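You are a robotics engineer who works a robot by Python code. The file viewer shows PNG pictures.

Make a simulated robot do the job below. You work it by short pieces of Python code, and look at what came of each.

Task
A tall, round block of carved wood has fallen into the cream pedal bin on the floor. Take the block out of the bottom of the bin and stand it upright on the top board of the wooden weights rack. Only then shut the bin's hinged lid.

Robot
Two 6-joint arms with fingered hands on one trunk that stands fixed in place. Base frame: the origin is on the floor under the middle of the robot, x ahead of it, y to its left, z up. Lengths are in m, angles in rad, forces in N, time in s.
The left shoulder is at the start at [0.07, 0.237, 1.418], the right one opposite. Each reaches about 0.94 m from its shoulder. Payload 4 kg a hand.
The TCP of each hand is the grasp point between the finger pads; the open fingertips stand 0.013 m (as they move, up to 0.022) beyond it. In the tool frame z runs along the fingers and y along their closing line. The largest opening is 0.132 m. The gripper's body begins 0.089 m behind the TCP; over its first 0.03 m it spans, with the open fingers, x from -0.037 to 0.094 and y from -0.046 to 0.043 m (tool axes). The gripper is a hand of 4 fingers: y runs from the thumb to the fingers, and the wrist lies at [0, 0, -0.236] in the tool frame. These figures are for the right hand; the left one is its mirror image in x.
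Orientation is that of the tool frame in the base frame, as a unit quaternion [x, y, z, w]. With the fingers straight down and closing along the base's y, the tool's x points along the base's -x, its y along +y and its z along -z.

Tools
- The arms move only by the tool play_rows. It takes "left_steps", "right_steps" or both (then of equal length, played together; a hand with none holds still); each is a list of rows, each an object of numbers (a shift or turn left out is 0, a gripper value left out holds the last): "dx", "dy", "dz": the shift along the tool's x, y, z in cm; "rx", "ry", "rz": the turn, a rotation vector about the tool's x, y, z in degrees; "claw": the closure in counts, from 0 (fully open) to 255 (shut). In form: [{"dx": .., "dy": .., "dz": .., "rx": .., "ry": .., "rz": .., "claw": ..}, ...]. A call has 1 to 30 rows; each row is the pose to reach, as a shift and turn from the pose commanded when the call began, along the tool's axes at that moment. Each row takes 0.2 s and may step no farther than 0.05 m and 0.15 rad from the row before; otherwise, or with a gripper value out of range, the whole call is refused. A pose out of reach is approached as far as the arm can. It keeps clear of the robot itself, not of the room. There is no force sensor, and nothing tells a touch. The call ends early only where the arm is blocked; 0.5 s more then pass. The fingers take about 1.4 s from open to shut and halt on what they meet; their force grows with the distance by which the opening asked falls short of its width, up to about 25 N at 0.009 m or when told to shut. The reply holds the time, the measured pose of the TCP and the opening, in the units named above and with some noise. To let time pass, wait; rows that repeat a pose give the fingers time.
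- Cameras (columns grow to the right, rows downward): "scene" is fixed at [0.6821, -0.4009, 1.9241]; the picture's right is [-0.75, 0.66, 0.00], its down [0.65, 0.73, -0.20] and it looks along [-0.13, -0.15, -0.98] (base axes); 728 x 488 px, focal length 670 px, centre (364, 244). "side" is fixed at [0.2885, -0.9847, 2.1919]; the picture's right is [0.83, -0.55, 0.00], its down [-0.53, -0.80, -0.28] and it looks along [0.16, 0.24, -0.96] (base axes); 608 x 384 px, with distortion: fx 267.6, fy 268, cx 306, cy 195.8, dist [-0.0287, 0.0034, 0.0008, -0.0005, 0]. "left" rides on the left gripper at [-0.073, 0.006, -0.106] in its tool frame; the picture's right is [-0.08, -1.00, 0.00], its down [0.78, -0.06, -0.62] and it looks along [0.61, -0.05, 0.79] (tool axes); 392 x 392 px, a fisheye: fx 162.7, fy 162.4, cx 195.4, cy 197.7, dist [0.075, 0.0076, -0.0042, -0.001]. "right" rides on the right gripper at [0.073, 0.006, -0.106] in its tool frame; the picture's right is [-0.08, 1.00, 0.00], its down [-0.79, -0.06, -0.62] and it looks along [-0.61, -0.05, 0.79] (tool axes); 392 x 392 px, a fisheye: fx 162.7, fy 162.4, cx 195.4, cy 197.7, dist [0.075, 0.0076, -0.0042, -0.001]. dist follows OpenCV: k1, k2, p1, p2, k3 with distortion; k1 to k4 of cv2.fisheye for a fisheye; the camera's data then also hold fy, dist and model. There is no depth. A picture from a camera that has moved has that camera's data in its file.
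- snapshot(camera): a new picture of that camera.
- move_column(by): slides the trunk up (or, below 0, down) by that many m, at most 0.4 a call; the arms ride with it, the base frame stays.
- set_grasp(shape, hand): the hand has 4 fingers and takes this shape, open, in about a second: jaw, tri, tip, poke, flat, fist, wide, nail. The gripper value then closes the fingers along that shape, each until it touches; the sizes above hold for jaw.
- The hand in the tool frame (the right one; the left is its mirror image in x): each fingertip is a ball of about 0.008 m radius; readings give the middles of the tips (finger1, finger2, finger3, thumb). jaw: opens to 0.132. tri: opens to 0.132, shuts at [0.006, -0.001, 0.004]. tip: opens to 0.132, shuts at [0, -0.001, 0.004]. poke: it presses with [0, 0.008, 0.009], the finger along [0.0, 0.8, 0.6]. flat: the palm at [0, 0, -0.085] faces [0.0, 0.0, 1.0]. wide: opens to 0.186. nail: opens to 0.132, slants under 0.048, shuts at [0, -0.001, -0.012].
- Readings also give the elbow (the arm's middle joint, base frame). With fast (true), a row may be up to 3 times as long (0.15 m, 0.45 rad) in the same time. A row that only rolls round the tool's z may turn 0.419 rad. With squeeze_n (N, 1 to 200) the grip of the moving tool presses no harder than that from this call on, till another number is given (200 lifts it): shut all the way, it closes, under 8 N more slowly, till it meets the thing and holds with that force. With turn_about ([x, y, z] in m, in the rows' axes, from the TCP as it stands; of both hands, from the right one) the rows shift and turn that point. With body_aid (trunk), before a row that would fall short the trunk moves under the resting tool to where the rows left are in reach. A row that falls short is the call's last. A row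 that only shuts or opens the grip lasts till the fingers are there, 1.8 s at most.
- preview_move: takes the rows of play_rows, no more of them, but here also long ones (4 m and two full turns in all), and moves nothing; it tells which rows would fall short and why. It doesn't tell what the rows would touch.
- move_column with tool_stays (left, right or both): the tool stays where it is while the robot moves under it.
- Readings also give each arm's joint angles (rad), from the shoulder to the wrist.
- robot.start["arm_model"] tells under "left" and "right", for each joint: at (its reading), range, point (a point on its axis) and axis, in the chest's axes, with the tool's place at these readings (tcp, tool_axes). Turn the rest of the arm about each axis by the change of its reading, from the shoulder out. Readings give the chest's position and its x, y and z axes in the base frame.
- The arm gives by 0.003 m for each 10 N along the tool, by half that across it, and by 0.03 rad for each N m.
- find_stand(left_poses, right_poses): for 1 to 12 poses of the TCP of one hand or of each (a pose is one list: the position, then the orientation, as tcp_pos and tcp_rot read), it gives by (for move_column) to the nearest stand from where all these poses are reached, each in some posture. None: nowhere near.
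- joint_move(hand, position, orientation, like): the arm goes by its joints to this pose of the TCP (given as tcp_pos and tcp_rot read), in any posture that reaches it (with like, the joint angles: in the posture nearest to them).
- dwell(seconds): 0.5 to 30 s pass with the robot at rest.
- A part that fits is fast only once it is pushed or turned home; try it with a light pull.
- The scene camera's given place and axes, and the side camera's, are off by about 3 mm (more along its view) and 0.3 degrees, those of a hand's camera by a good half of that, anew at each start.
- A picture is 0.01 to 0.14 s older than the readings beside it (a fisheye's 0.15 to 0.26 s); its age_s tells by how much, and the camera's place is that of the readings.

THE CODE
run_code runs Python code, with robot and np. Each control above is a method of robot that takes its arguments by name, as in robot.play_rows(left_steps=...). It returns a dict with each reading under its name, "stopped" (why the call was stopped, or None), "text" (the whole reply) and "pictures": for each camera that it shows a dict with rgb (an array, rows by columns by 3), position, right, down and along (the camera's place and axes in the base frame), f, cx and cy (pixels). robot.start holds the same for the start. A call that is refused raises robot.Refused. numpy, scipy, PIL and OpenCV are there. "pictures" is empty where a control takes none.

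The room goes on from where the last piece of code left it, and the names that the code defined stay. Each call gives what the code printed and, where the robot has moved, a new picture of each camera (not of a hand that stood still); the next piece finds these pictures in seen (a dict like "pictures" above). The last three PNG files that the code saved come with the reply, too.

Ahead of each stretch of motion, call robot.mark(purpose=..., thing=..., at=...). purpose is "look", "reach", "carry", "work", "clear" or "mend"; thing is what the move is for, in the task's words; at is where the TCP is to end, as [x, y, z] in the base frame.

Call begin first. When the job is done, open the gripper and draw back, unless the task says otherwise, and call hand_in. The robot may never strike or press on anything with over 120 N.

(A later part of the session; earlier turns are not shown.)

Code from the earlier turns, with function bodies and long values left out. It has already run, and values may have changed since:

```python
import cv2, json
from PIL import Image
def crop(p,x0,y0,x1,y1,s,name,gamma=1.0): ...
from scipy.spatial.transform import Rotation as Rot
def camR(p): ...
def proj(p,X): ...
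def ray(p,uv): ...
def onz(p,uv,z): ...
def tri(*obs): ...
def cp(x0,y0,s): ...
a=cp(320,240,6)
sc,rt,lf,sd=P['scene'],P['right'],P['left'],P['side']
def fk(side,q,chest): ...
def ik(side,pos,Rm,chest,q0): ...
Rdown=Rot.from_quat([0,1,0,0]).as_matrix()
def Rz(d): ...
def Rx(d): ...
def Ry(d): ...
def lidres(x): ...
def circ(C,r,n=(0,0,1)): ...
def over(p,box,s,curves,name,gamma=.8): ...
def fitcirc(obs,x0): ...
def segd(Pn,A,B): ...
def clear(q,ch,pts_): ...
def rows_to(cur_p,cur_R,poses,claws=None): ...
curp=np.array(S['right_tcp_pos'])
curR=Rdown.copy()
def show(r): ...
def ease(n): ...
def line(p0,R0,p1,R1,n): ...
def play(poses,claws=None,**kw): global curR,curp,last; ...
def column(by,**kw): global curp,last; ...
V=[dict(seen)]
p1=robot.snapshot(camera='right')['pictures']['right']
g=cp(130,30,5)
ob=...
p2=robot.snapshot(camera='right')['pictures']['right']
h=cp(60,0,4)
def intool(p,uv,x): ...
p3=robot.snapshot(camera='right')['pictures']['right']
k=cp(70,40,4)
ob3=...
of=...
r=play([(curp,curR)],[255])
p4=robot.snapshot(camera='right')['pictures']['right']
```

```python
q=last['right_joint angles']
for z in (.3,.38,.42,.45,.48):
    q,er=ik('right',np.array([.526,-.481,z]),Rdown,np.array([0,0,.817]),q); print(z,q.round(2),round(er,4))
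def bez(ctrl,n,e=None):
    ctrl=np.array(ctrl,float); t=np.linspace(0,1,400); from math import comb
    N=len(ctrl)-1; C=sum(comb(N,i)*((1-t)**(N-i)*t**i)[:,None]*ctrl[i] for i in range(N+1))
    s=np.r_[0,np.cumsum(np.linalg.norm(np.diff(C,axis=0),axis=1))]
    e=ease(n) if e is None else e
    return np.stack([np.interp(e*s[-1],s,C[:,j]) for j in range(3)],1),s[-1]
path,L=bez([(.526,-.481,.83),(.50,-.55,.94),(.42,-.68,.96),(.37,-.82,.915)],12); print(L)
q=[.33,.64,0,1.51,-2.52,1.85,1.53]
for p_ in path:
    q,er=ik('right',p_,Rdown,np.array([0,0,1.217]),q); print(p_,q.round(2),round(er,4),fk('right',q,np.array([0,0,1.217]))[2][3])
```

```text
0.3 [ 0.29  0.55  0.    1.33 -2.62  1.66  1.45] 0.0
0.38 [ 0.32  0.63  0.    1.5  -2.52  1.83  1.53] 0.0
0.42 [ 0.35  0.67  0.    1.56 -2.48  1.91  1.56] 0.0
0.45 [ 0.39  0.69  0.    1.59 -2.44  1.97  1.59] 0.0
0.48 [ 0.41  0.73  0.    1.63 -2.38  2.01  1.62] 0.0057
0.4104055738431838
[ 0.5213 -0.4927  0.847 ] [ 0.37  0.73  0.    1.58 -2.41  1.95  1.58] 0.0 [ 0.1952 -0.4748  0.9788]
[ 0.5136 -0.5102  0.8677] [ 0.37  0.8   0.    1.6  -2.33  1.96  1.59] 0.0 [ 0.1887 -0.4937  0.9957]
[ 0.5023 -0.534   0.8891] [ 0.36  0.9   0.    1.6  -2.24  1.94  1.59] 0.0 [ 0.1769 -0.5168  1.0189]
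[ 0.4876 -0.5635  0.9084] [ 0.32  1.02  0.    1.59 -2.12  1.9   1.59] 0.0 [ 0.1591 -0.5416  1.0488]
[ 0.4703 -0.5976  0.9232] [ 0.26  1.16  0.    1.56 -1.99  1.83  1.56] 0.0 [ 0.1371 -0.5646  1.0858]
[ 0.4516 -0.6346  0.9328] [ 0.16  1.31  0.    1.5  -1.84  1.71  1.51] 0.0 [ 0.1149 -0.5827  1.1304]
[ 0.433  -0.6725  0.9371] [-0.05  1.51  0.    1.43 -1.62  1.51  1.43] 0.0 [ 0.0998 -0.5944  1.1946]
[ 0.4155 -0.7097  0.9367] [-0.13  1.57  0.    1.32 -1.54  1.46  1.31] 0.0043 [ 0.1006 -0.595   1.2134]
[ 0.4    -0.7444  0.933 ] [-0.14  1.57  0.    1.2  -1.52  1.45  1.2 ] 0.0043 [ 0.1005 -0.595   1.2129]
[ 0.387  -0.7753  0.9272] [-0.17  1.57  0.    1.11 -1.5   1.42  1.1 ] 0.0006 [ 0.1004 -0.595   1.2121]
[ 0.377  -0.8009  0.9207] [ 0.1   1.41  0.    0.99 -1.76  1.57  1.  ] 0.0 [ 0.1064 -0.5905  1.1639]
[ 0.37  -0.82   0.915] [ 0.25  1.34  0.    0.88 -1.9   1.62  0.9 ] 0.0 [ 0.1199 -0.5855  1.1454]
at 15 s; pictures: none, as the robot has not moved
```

```python
print([onz(sc,q_,.735) for q_ in [(275,142),(310,180),(205,68),(242,110)]])
path,L=bez([(.526,-.481,.82),(.526,-.55,.92),(.49,-.70,.95),(.43,-.80,.91)],11); print(L)
q=[.33,.64,0,1.51,-2.52,1.85,1.53]
for p_ in list(path)+[np.array([.425,-.805,.877]),np.array([.425,-.805,.97])]:
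    q,er=ik('right',p_,Rdown,np.array([0,0,1.217]),q); print(p_,q.round(2),round(er,4),fk('right',q,np.array([0,0,1.217]))[2][3])
```

```text
[array([ 0.5155, -0.8414,  0.735 ]), array([ 0.5145, -0.7418,  0.735 ]), array([ 0.5202, -1.0448,  0.735 ]), array([ 0.5214, -0.9316,  0.735 ])]
0.37151335983062234
[ 0.5256 -0.4939  0.8368] [ 0.37  0.71  0.    1.55 -2.44  1.93  1.56] 0.0 [ 0.1979 -0.4697  0.9752]
[ 0.524  -0.5139  0.8574] [ 0.4   0.76  0.    1.54 -2.39  1.94  1.55] 0.0 [ 0.1983 -0.4846  0.9907]
[ 0.5203 -0.5409  0.8786] [ 0.42  0.83  0.    1.51 -2.33  1.95  1.52] 0.0 [ 0.1963 -0.5017  1.0097]
[ 0.514  -0.5741  0.8976] [ 0.44  0.91  0.    1.46 -2.27  1.94  1.47] 0.0 [ 0.1918 -0.5187  1.0306]
[ 0.5052 -0.6116  0.9125] [ 0.46  0.98  0.    1.38 -2.23  1.92  1.41] 0.0 [ 0.1859 -0.5336  1.051 ]
[ 0.494  -0.651   0.9223] [ 0.47  1.04  0.    1.29 -2.2   1.89  1.32] 0.0 [ 0.1804 -0.545   1.069 ]
[ 0.4809 -0.6899  0.9268] [ 0.49  1.08  0.    1.19 -2.2   1.86  1.22] 0.0 [ 0.177  -0.5527  1.0833]
[ 0.4669 -0.726   0.9264] [ 0.52  1.11  0.    1.08 -2.21  1.83  1.12] 0.0 [ 0.1766 -0.557   1.0937]
[ 0.4528 -0.7574  0.9223] [ 0.56  1.12  0.    0.96 -2.24  1.8   1.02] 0.0 [ 0.1791 -0.559   1.1012]
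[ 0.4401 -0.7824  0.9162] [ 0.6   1.12  0.    0.86 -2.28  1.76  0.92] 0.0 [ 0.1837 -0.5594  1.1067]
[ 0.43 -0.8   0.91] [ 0.64  1.12  0.    0.77 -2.32  1.74  0.85] 0.0 [ 0.1886 -0.559   1.1111]
[ 0.425 -0.805  0.877] [ 0.62  1.1   0.    0.71 -2.33  1.67  0.82] 0.0 [ 0.1899 -0.5556  1.1025]
[ 0.425 -0.805  0.97 ] [ 0.76  1.15  0.    0.79 -2.38  1.85  0.83] 0.0 [ 0.1921 -0.5642  1.1332]
at 15 s; pictures: none, as the robot has not moved
```

```python
robot.mark(purpose='carry',thing='round block of carved wood',at=[.41,-.805,.877])
r=play(line(curp,curR,[.5262,-.481,.42],Rdown,8))
print(r['right_fingertips'])
p5=robot.snapshot(camera='right')['pictures']['right']
crop(p5,70,40,340,310,4,'a.png',.55)
```

```text
stopped None t 17.7 tcp [0.5259, -0.482, 0.4188] [0.0, 1.0, 0.002, -0.001] gap 0.0666 
 q [0.347, 0.675, 0.0, 1.562, -2.468, 1.911, 1.566] elbow [0.1925, -0.4581, 0.564] chest [0.0003, 0.0003, 0.8166] left [0.699, 0.2373, 0.373]
[[0.0229, 0.0381, 0.0056], [-0.0001, 0.0449, 0.0052], [-0.0229, 0.0376, 0.0051], [-0.0004, -0.0454, 0.0028]]
at 18 s; pictures: scene, right, side, a.png
```

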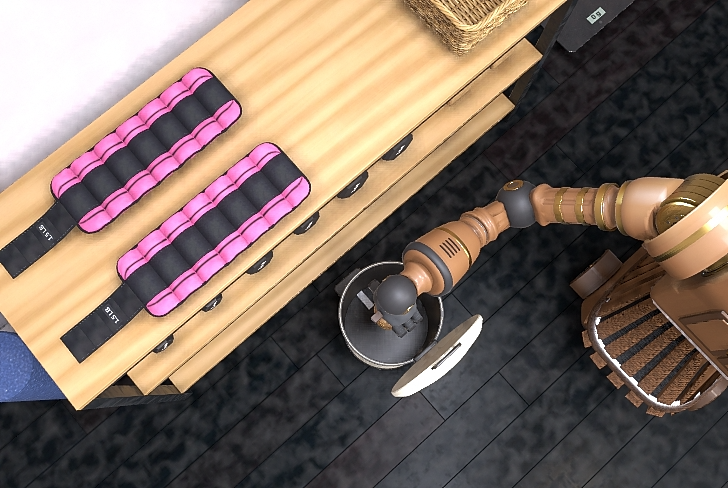

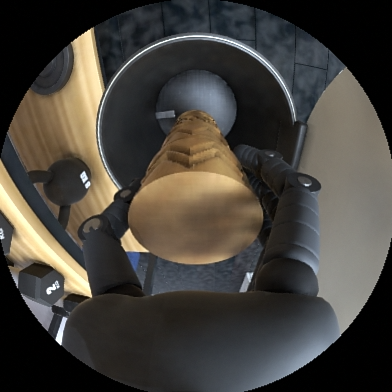

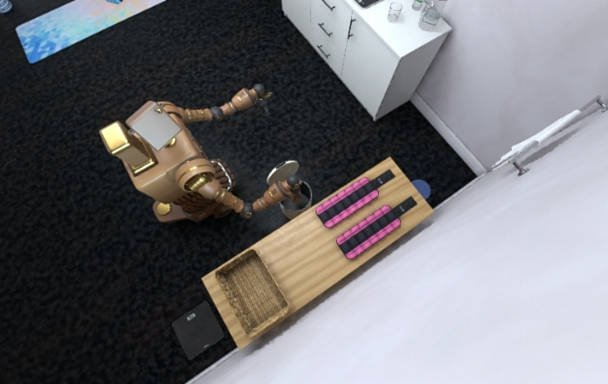

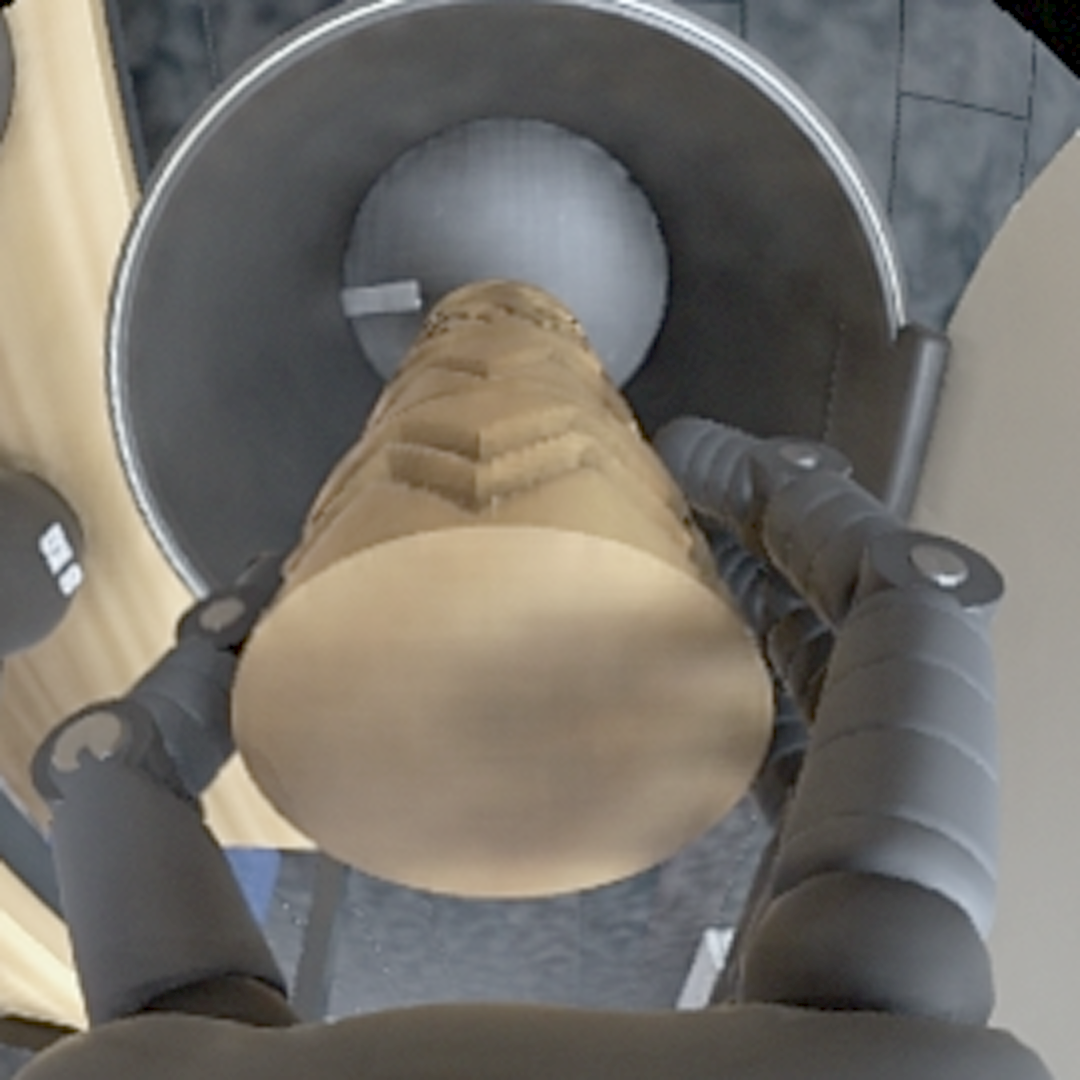

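```python
r=column(0.4)
p6=robot.snapshot(camera='right')['pictures']['right']
crop(p6,0,0,392,392,3,'a.png',.7)
```

```text
stopped None t 23.2 tcp [0.5262, -0.4819, 0.8183] [0.0, 1.0, 0.002, -0.001] gap 0.0666 
 q [0.347, 0.674, 0.0, 1.559, -2.47, 1.909, 1.564] elbow [0.1955, -0.4603, 0.9643] chest [0.0015, -0.0017, 1.2176] left [0.6988, 0.2366, 0.7728]
at 23 s; pictures: scene, right, left, side, a.png
```

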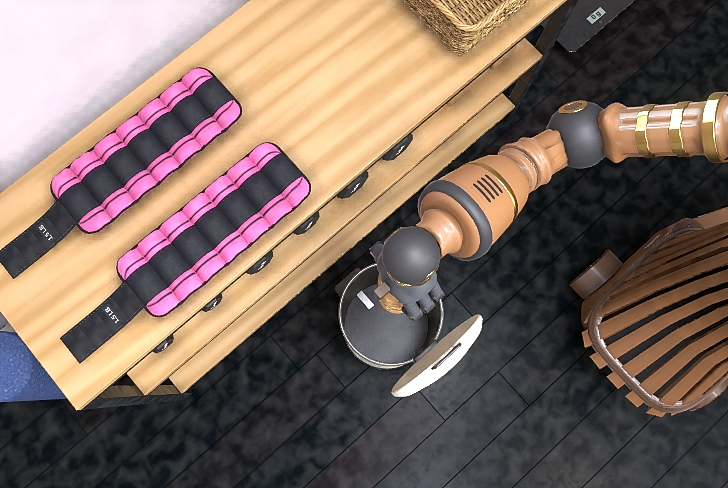

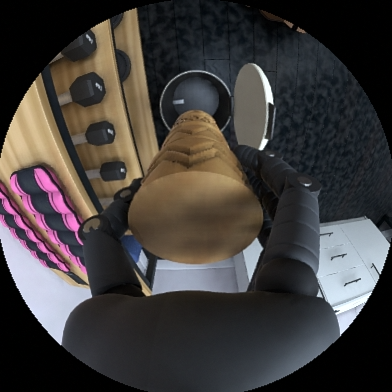

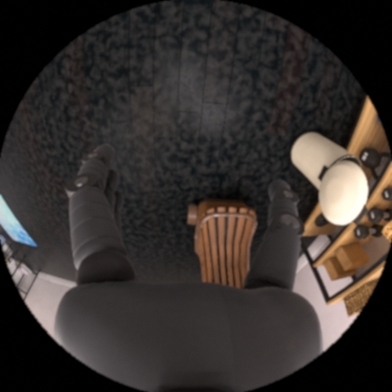

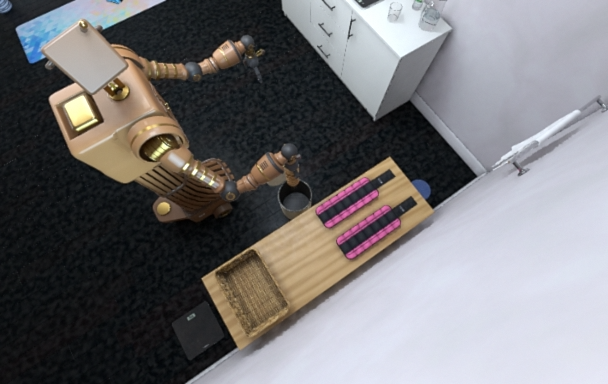

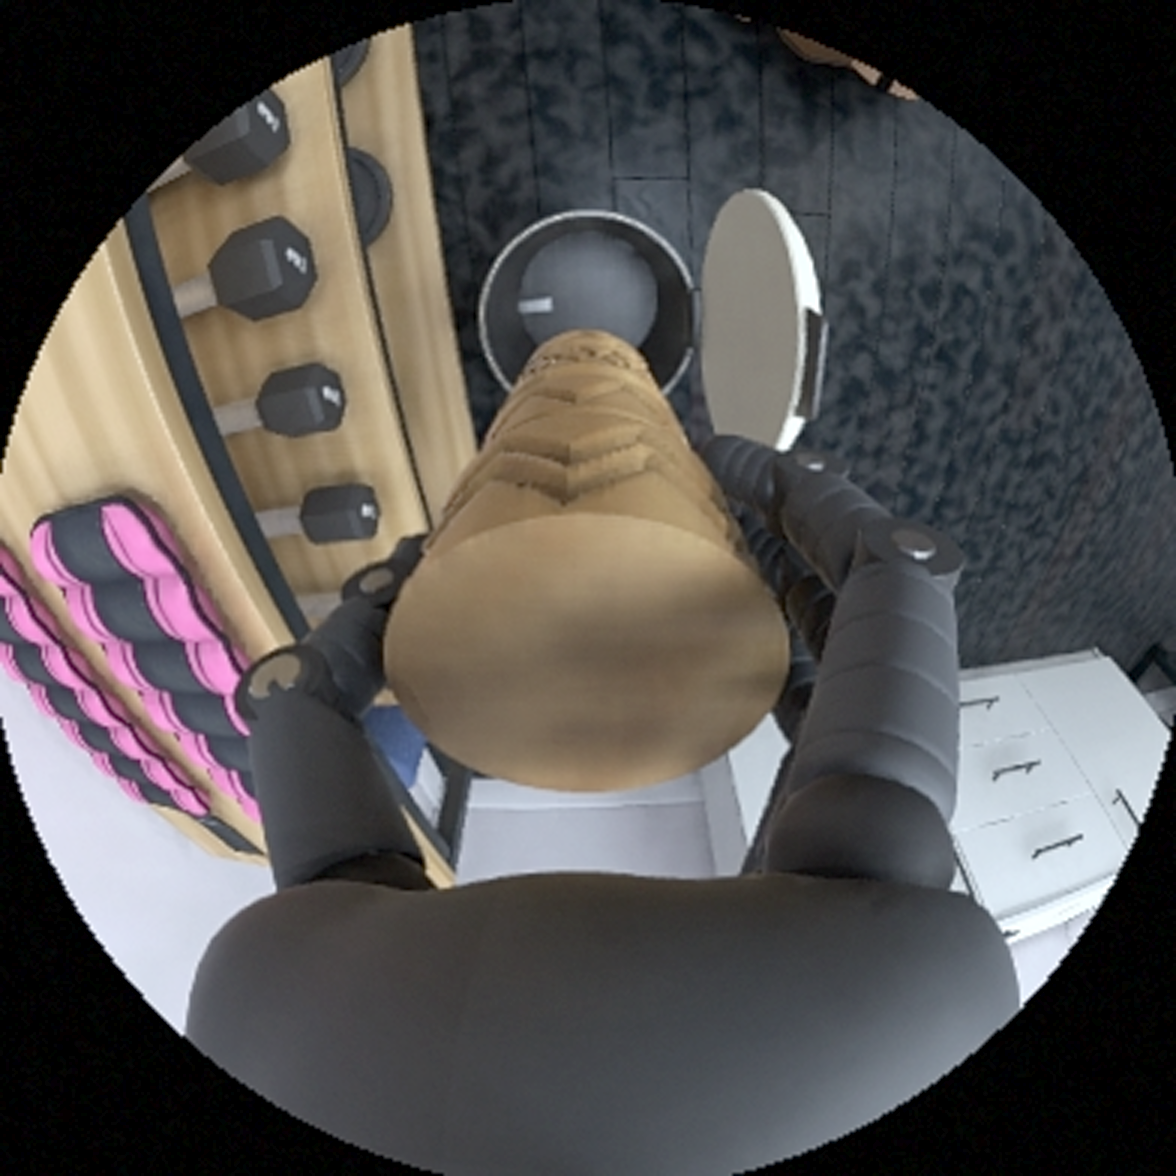

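```python
t=np.linspace(-.2,1.09,300)
def edge(y,z): return np.stack([t,0*t+y,0*t+z],1)
cv=[edge(-.695,.72)]
over(p6,(0,50,130,240),6,cv,'a.png',1.2)
over(V[0]['right'],(60,10,180,280),4,cv,'b.png',1.2)
over(sc,(60,0,560,420),2,cv,'c.png',1.2)
```

```text
at 23 s; pictures: a.png, b.png, c.png
```

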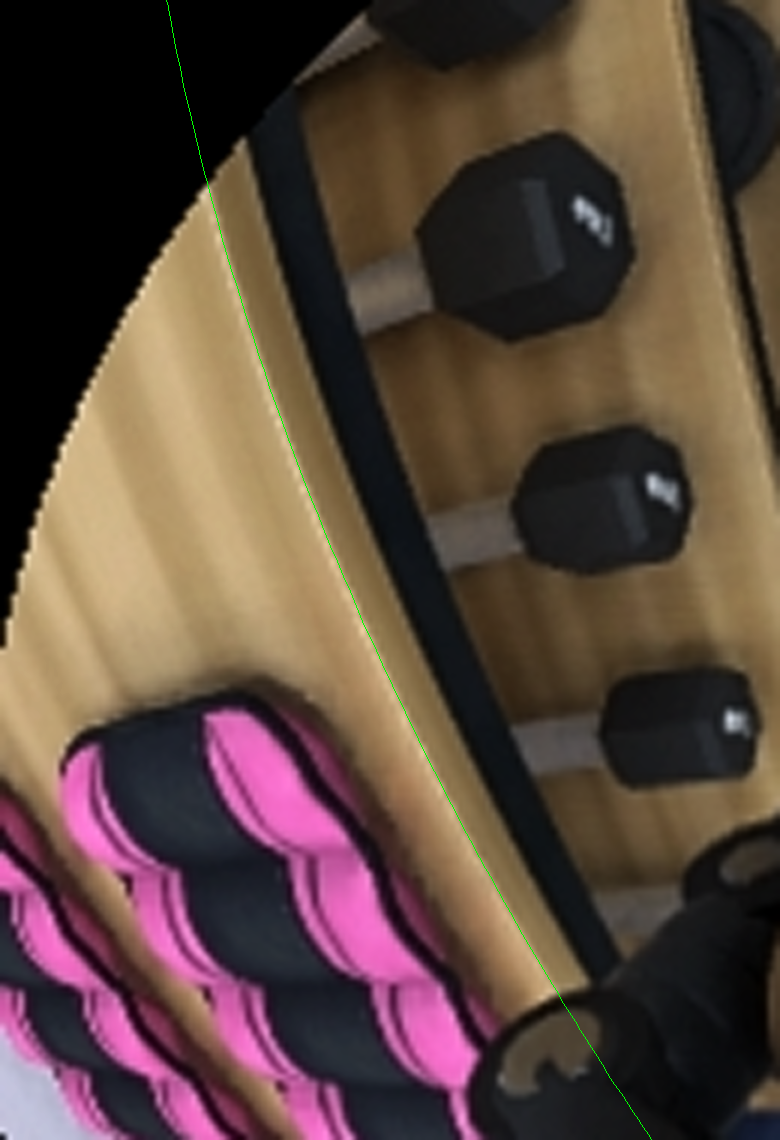

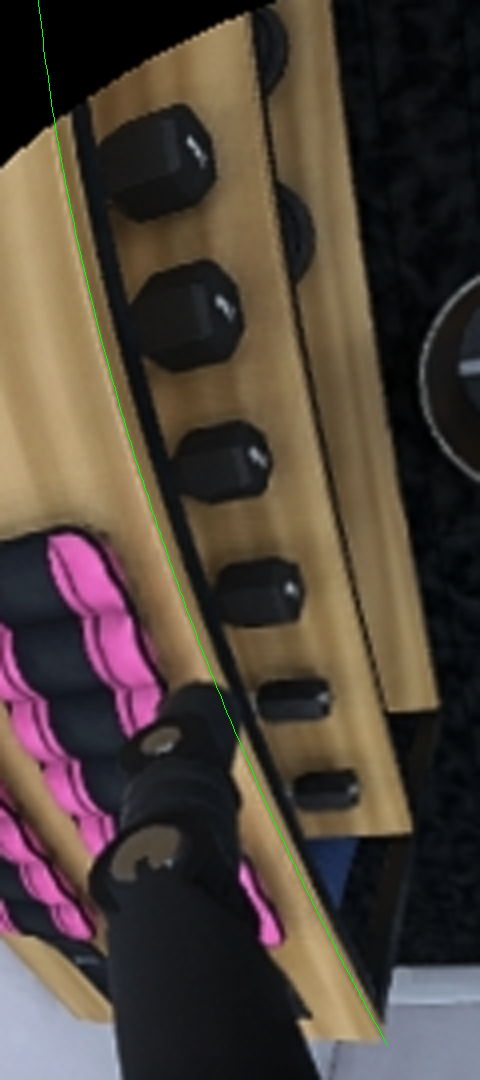

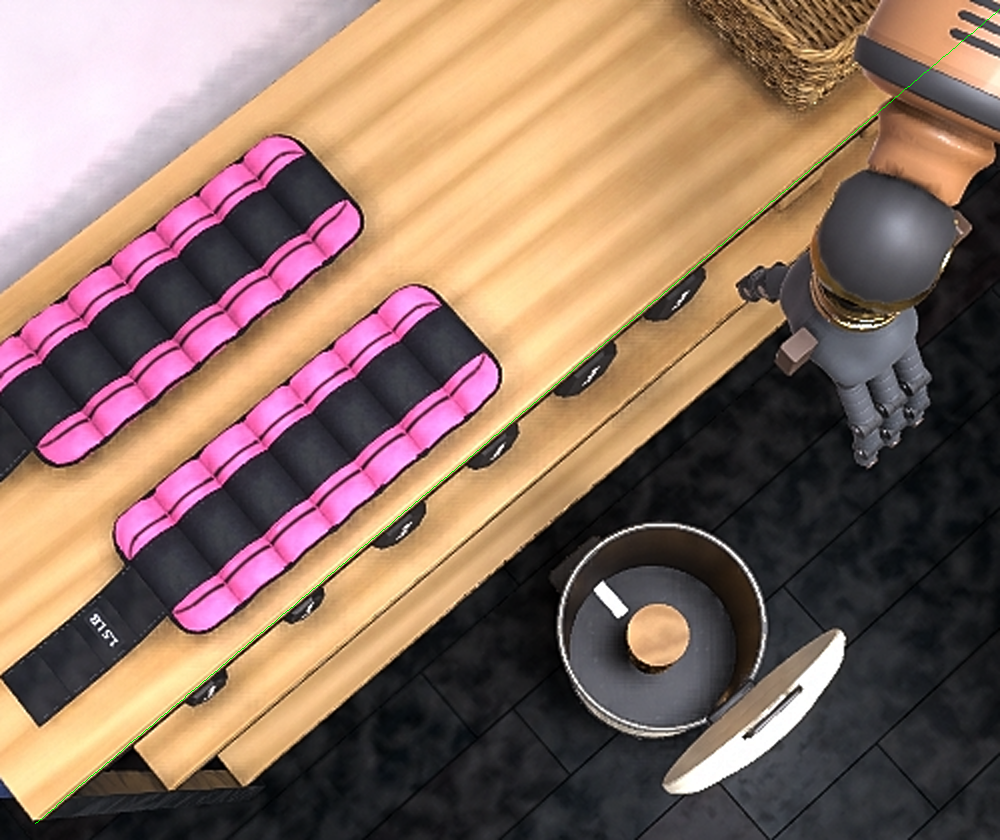

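```python
path,L=bez([curp,(.526,-.55,.925),(.47,-.74,.965),(.41,-.805,.905)],13)
print(path)
r=play([(p_,Rdown) for p_ in path])
p7=robot.snapshot(camera='right')['pictures']['right']
over(p7,(0,0,392,392),3,[edge(-.696,.719)],'a.png',1.0)
crop(seen['scene'],280,0,480,200,5,'b.png',1.0)
```

```text
[[ 0.5258 -0.4918  0.8356]
 [ 0.5241 -0.5081  0.8532]
 [ 0.5207 -0.5299  0.8717]
 [ 0.5153 -0.5566  0.8894]
 [ 0.5078 -0.5872  0.905 ]
 [ 0.4983 -0.6203  0.9177]
 [ 0.487  -0.6547  0.9268]
 [ 0.4744 -0.6888  0.9319]
 [ 0.4607 -0.7212  0.9329]
 [ 0.4465 -0.7503  0.9298]
 [ 0.4326 -0.7746  0.9231]
 [ 0.4201 -0.7929  0.9142]
 [ 0.41   -0.805   0.905 ]]
stopped None t 26.4 tcp [0.4101, -0.8065, 0.9025] [0.0, 1.0, 0.002, 0.0] gap 0.0665 
 q [0.511, 1.183, 0.0, 0.812, -2.189, 1.7, 0.874] elbow [0.1656, -0.5694, 1.1134] chest [0.0014, -0.002, 1.2176] left [0.6988, 0.2361, 0.7731]
at 26 s; pictures: scene, right, side, a.png, b.png
```

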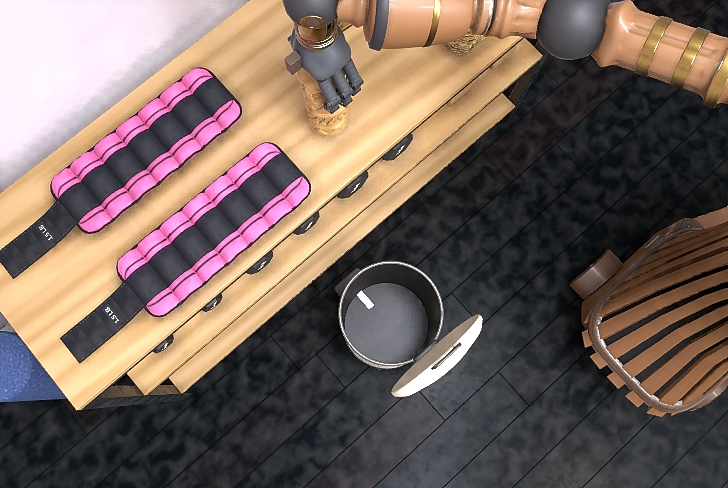

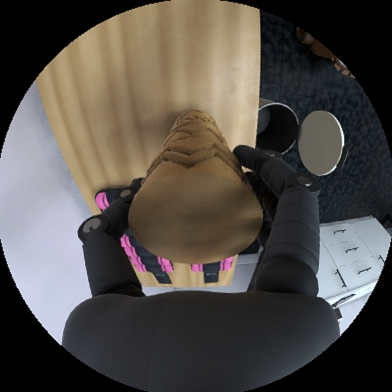

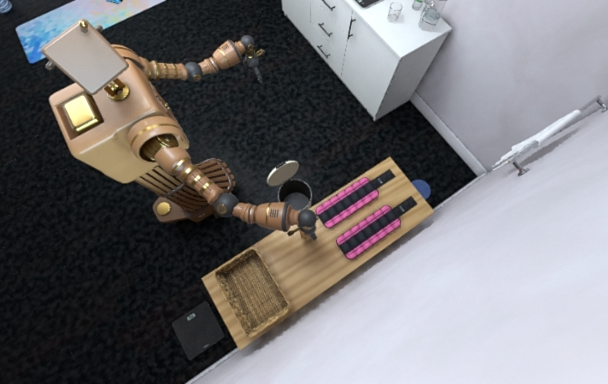

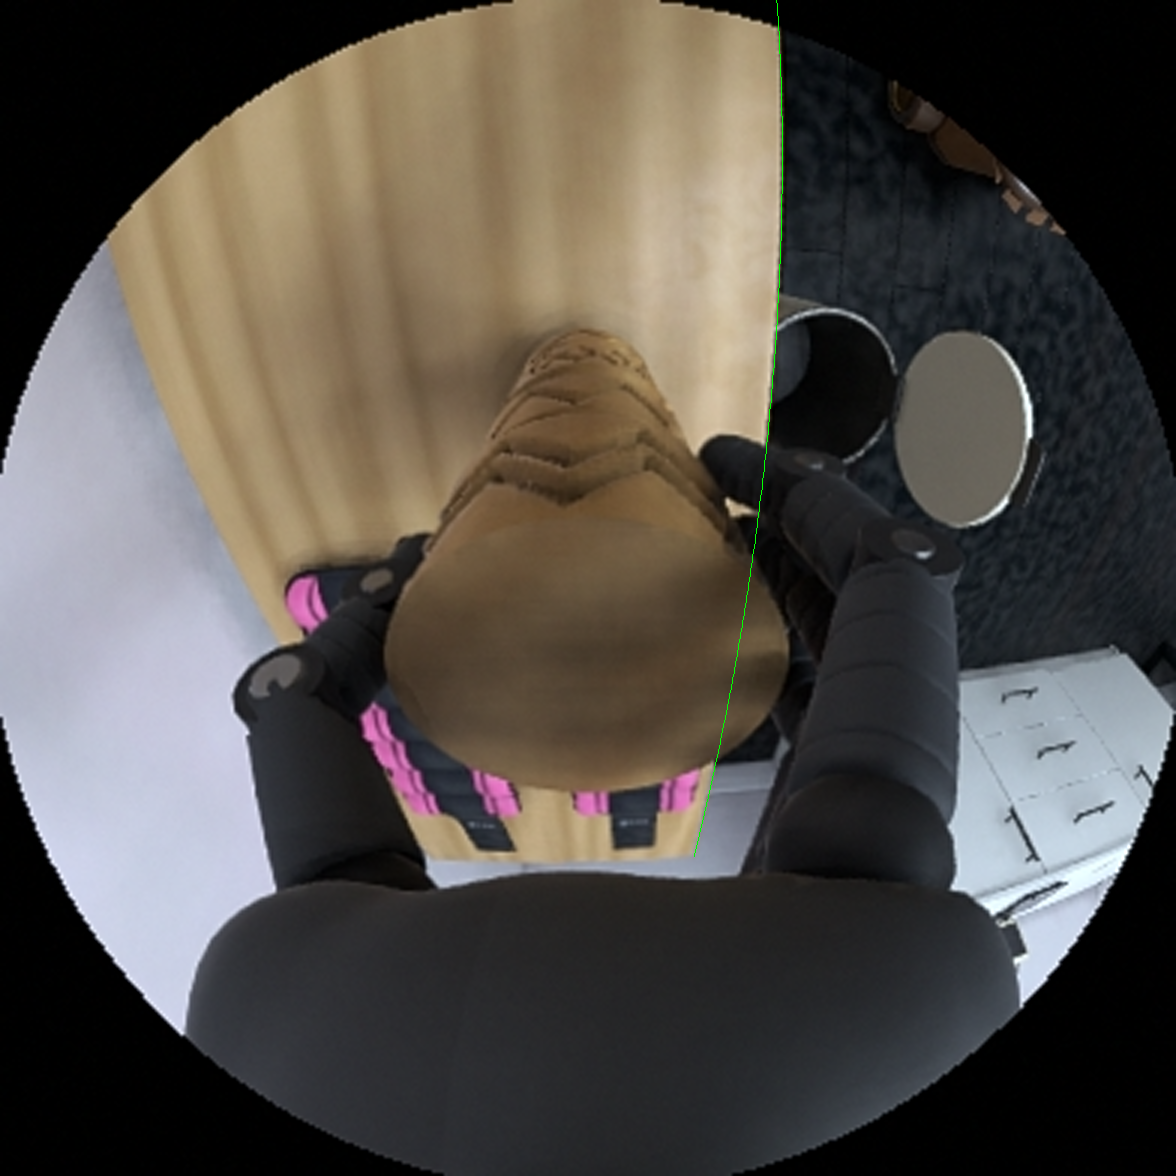

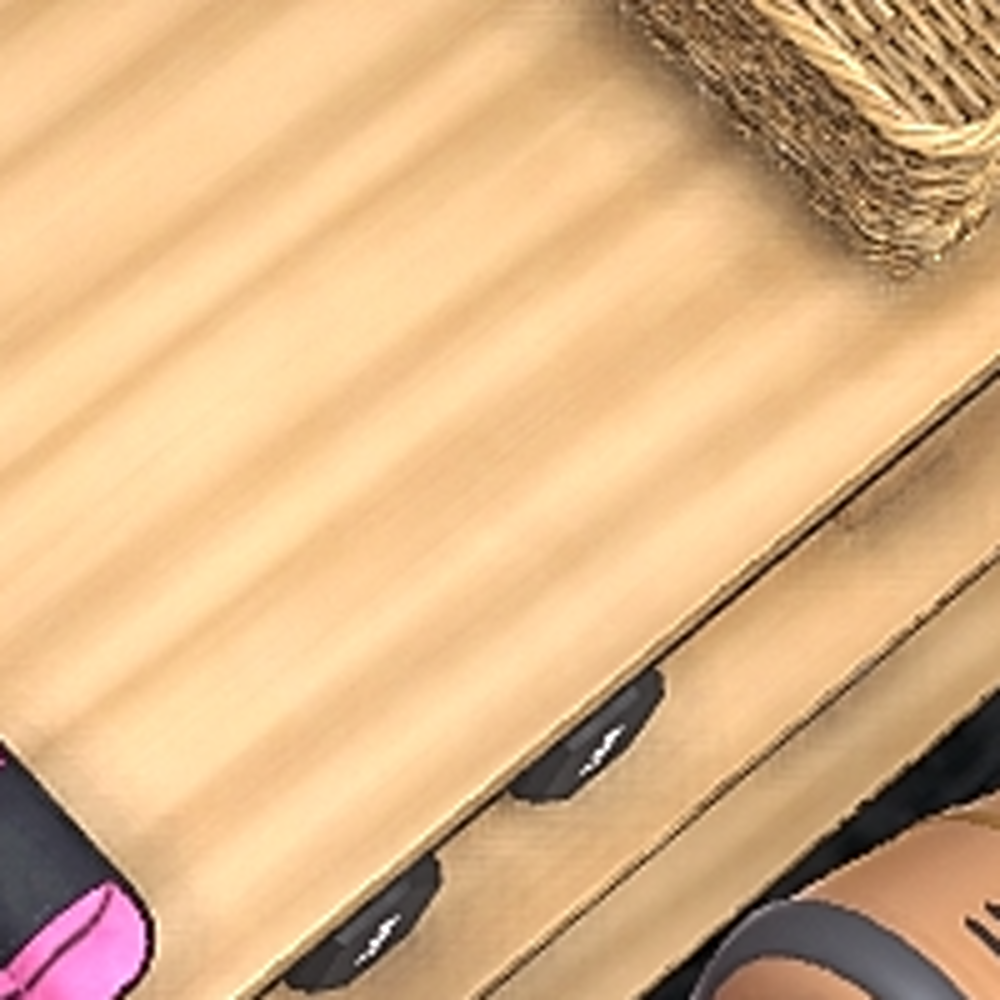

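```python
s7=seen['scene']
cv=[circ((.41,-.8065,.7455),.033),circ((.41,-.8065,.9025+.045),.038),circ((.41,-.8065,.85),.038)]
over(s7,(275,25,385,155),8,cv,'a.png',1.3)
cv=[circ((.41,-.8065,.7455),.033),circ((.41,-.8065,.7455),.038)]
over(p7,(150,90,240,180),10,cv,'b.png',1.0)
```

```text
at 26 s; pictures: a.png, b.png
```

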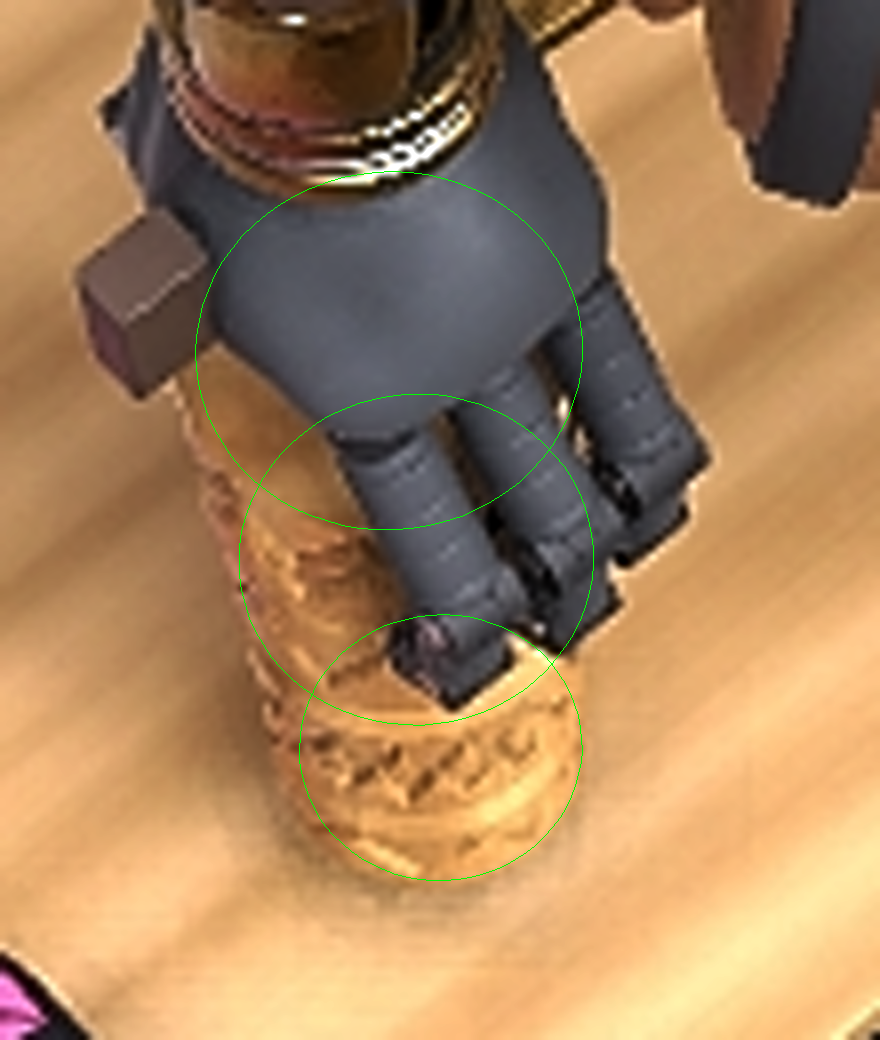

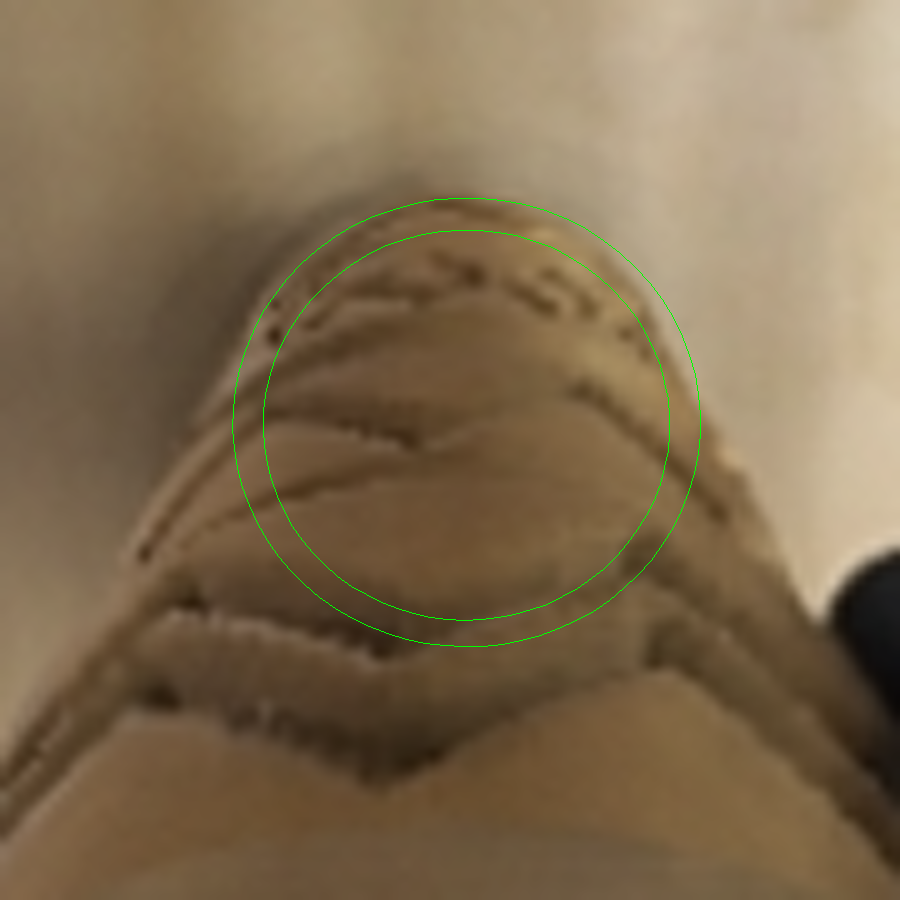

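```python
r=play([(np.array([.41,-.805,z]),Rdown) for z in (.897,.889,.883,.879,.876,.874)])
print(r['right_fingertips'])
p8=robot.snapshot(camera='right')['pictures']['right']
s8=robot.snapshot(camera='scene')['pictures']['scene']
def up(p,box,s,g=1.):
    x0,y0,x1,y1=box; return (255*(cv2.resize(p['rgb'][y0:y1,x0:x1],None,fx=s,fy=s,interpolation=cv2.INTER_CUBIC)/255.)**g).astype(np.uint8)
Image.fromarray(np.hstack([up(p7,(110,90,280,280),4,.8),up(p8,(110,90,280,280),4,.8)])).save('a.png')
Image.fromarray(np.hstack([up(s7,(285,40,375,160),7,1.3),up(s8,(285,40,375,160),7,1.3)])).save('b.png')
```

```text
stopped None t 27.8 tcp [0.4084, -0.8063, 0.8778] [0.0, 1.0, 0.001, 0.001] gap 0.0665 
 q [0.489, 1.157, 0.0, 0.782, -2.196, 1.649, 0.86] elbow [0.1693, -0.5623, 1.1067] chest [0.0006, 0.0006, 1.2182] left [0.6996, 0.2382, 0.772]
[[0.0227, 0.037, 0.005], [-0.0001, 0.0449, 0.0052], [-0.0229, 0.0376, 0.0051], [-0.0004, -0.0454, 0.0028]]
at 28 s; pictures: scene, right, side, a.png, b.png
```

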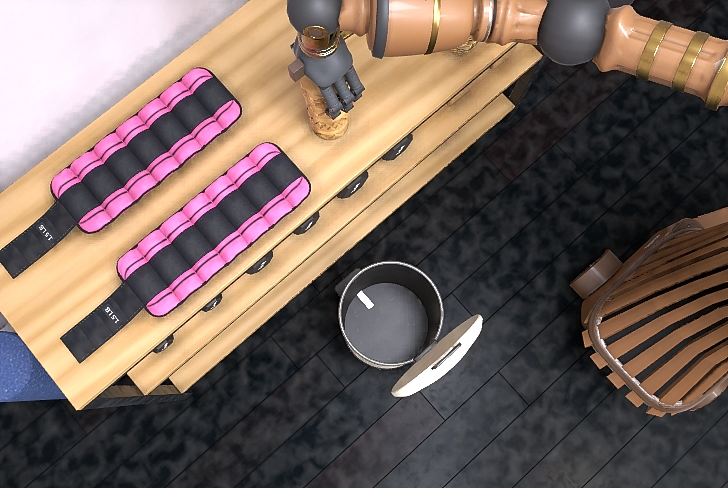

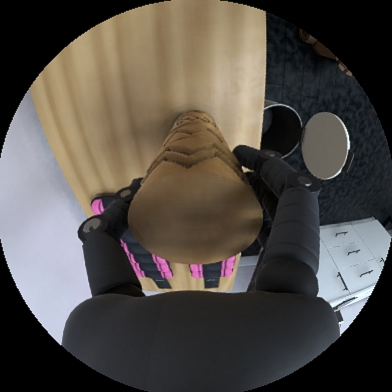

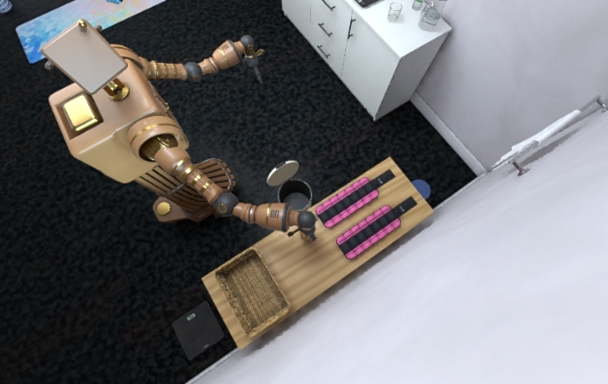

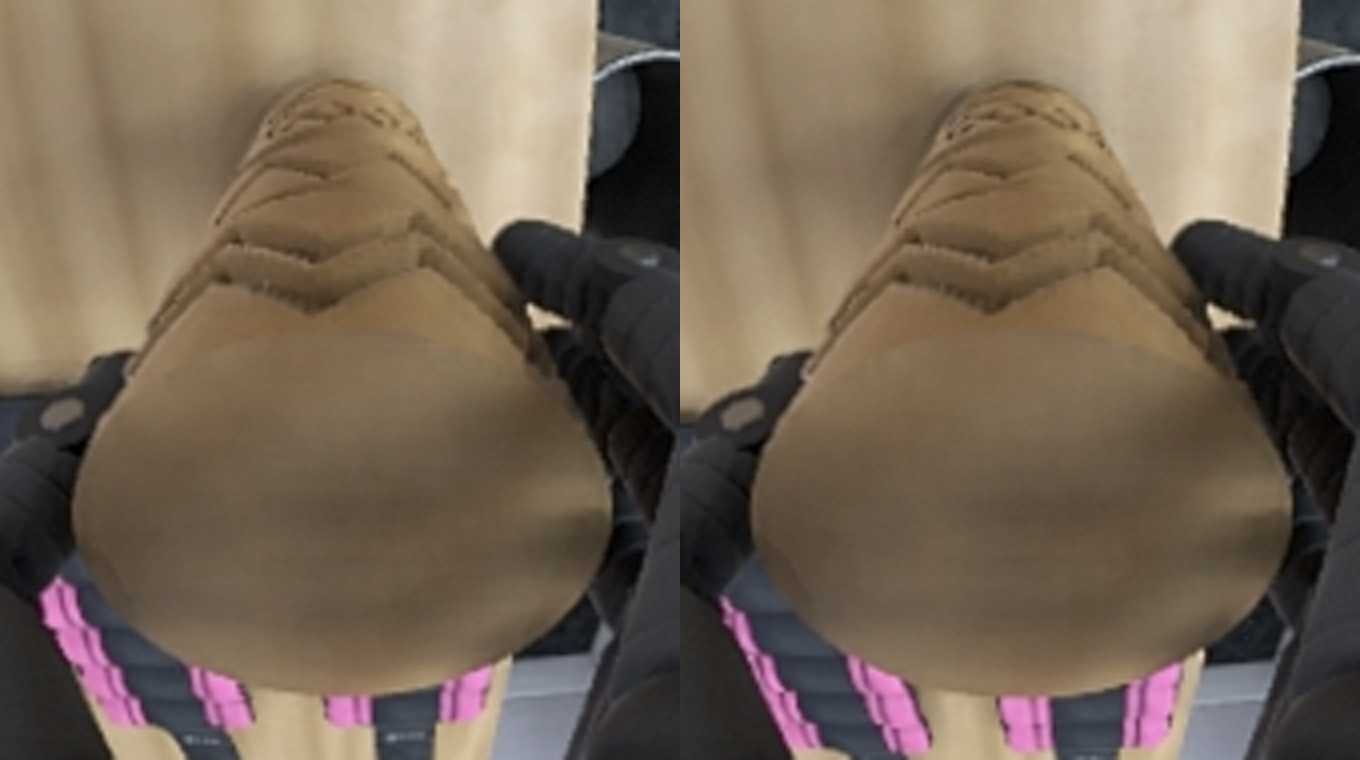

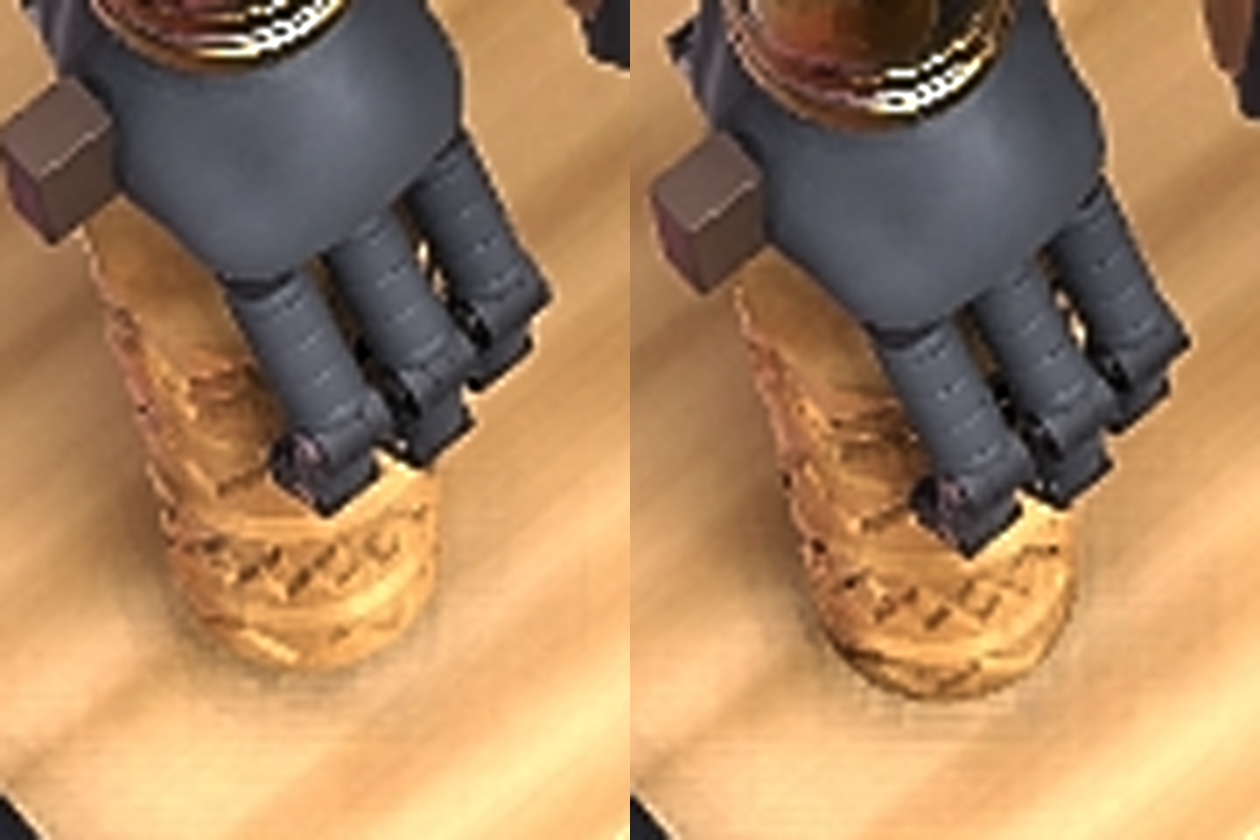

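```python
Image.fromarray(np.hstack([up(p6,(225,55,285,160),9,.6),up(p8,(292,95,362,200),9,.6)])).save('a.png')
crop(s8,385,305,495,405,10,'b.png',1.0)
Image.fromarray(np.hstack([up(p5,(270,100,330,200),9,.55),up(p2,(310,130,370,230),9,.55)])).save('c.png')
```

```text
at 28 s; pictures: a.png, b.png, c.png
```

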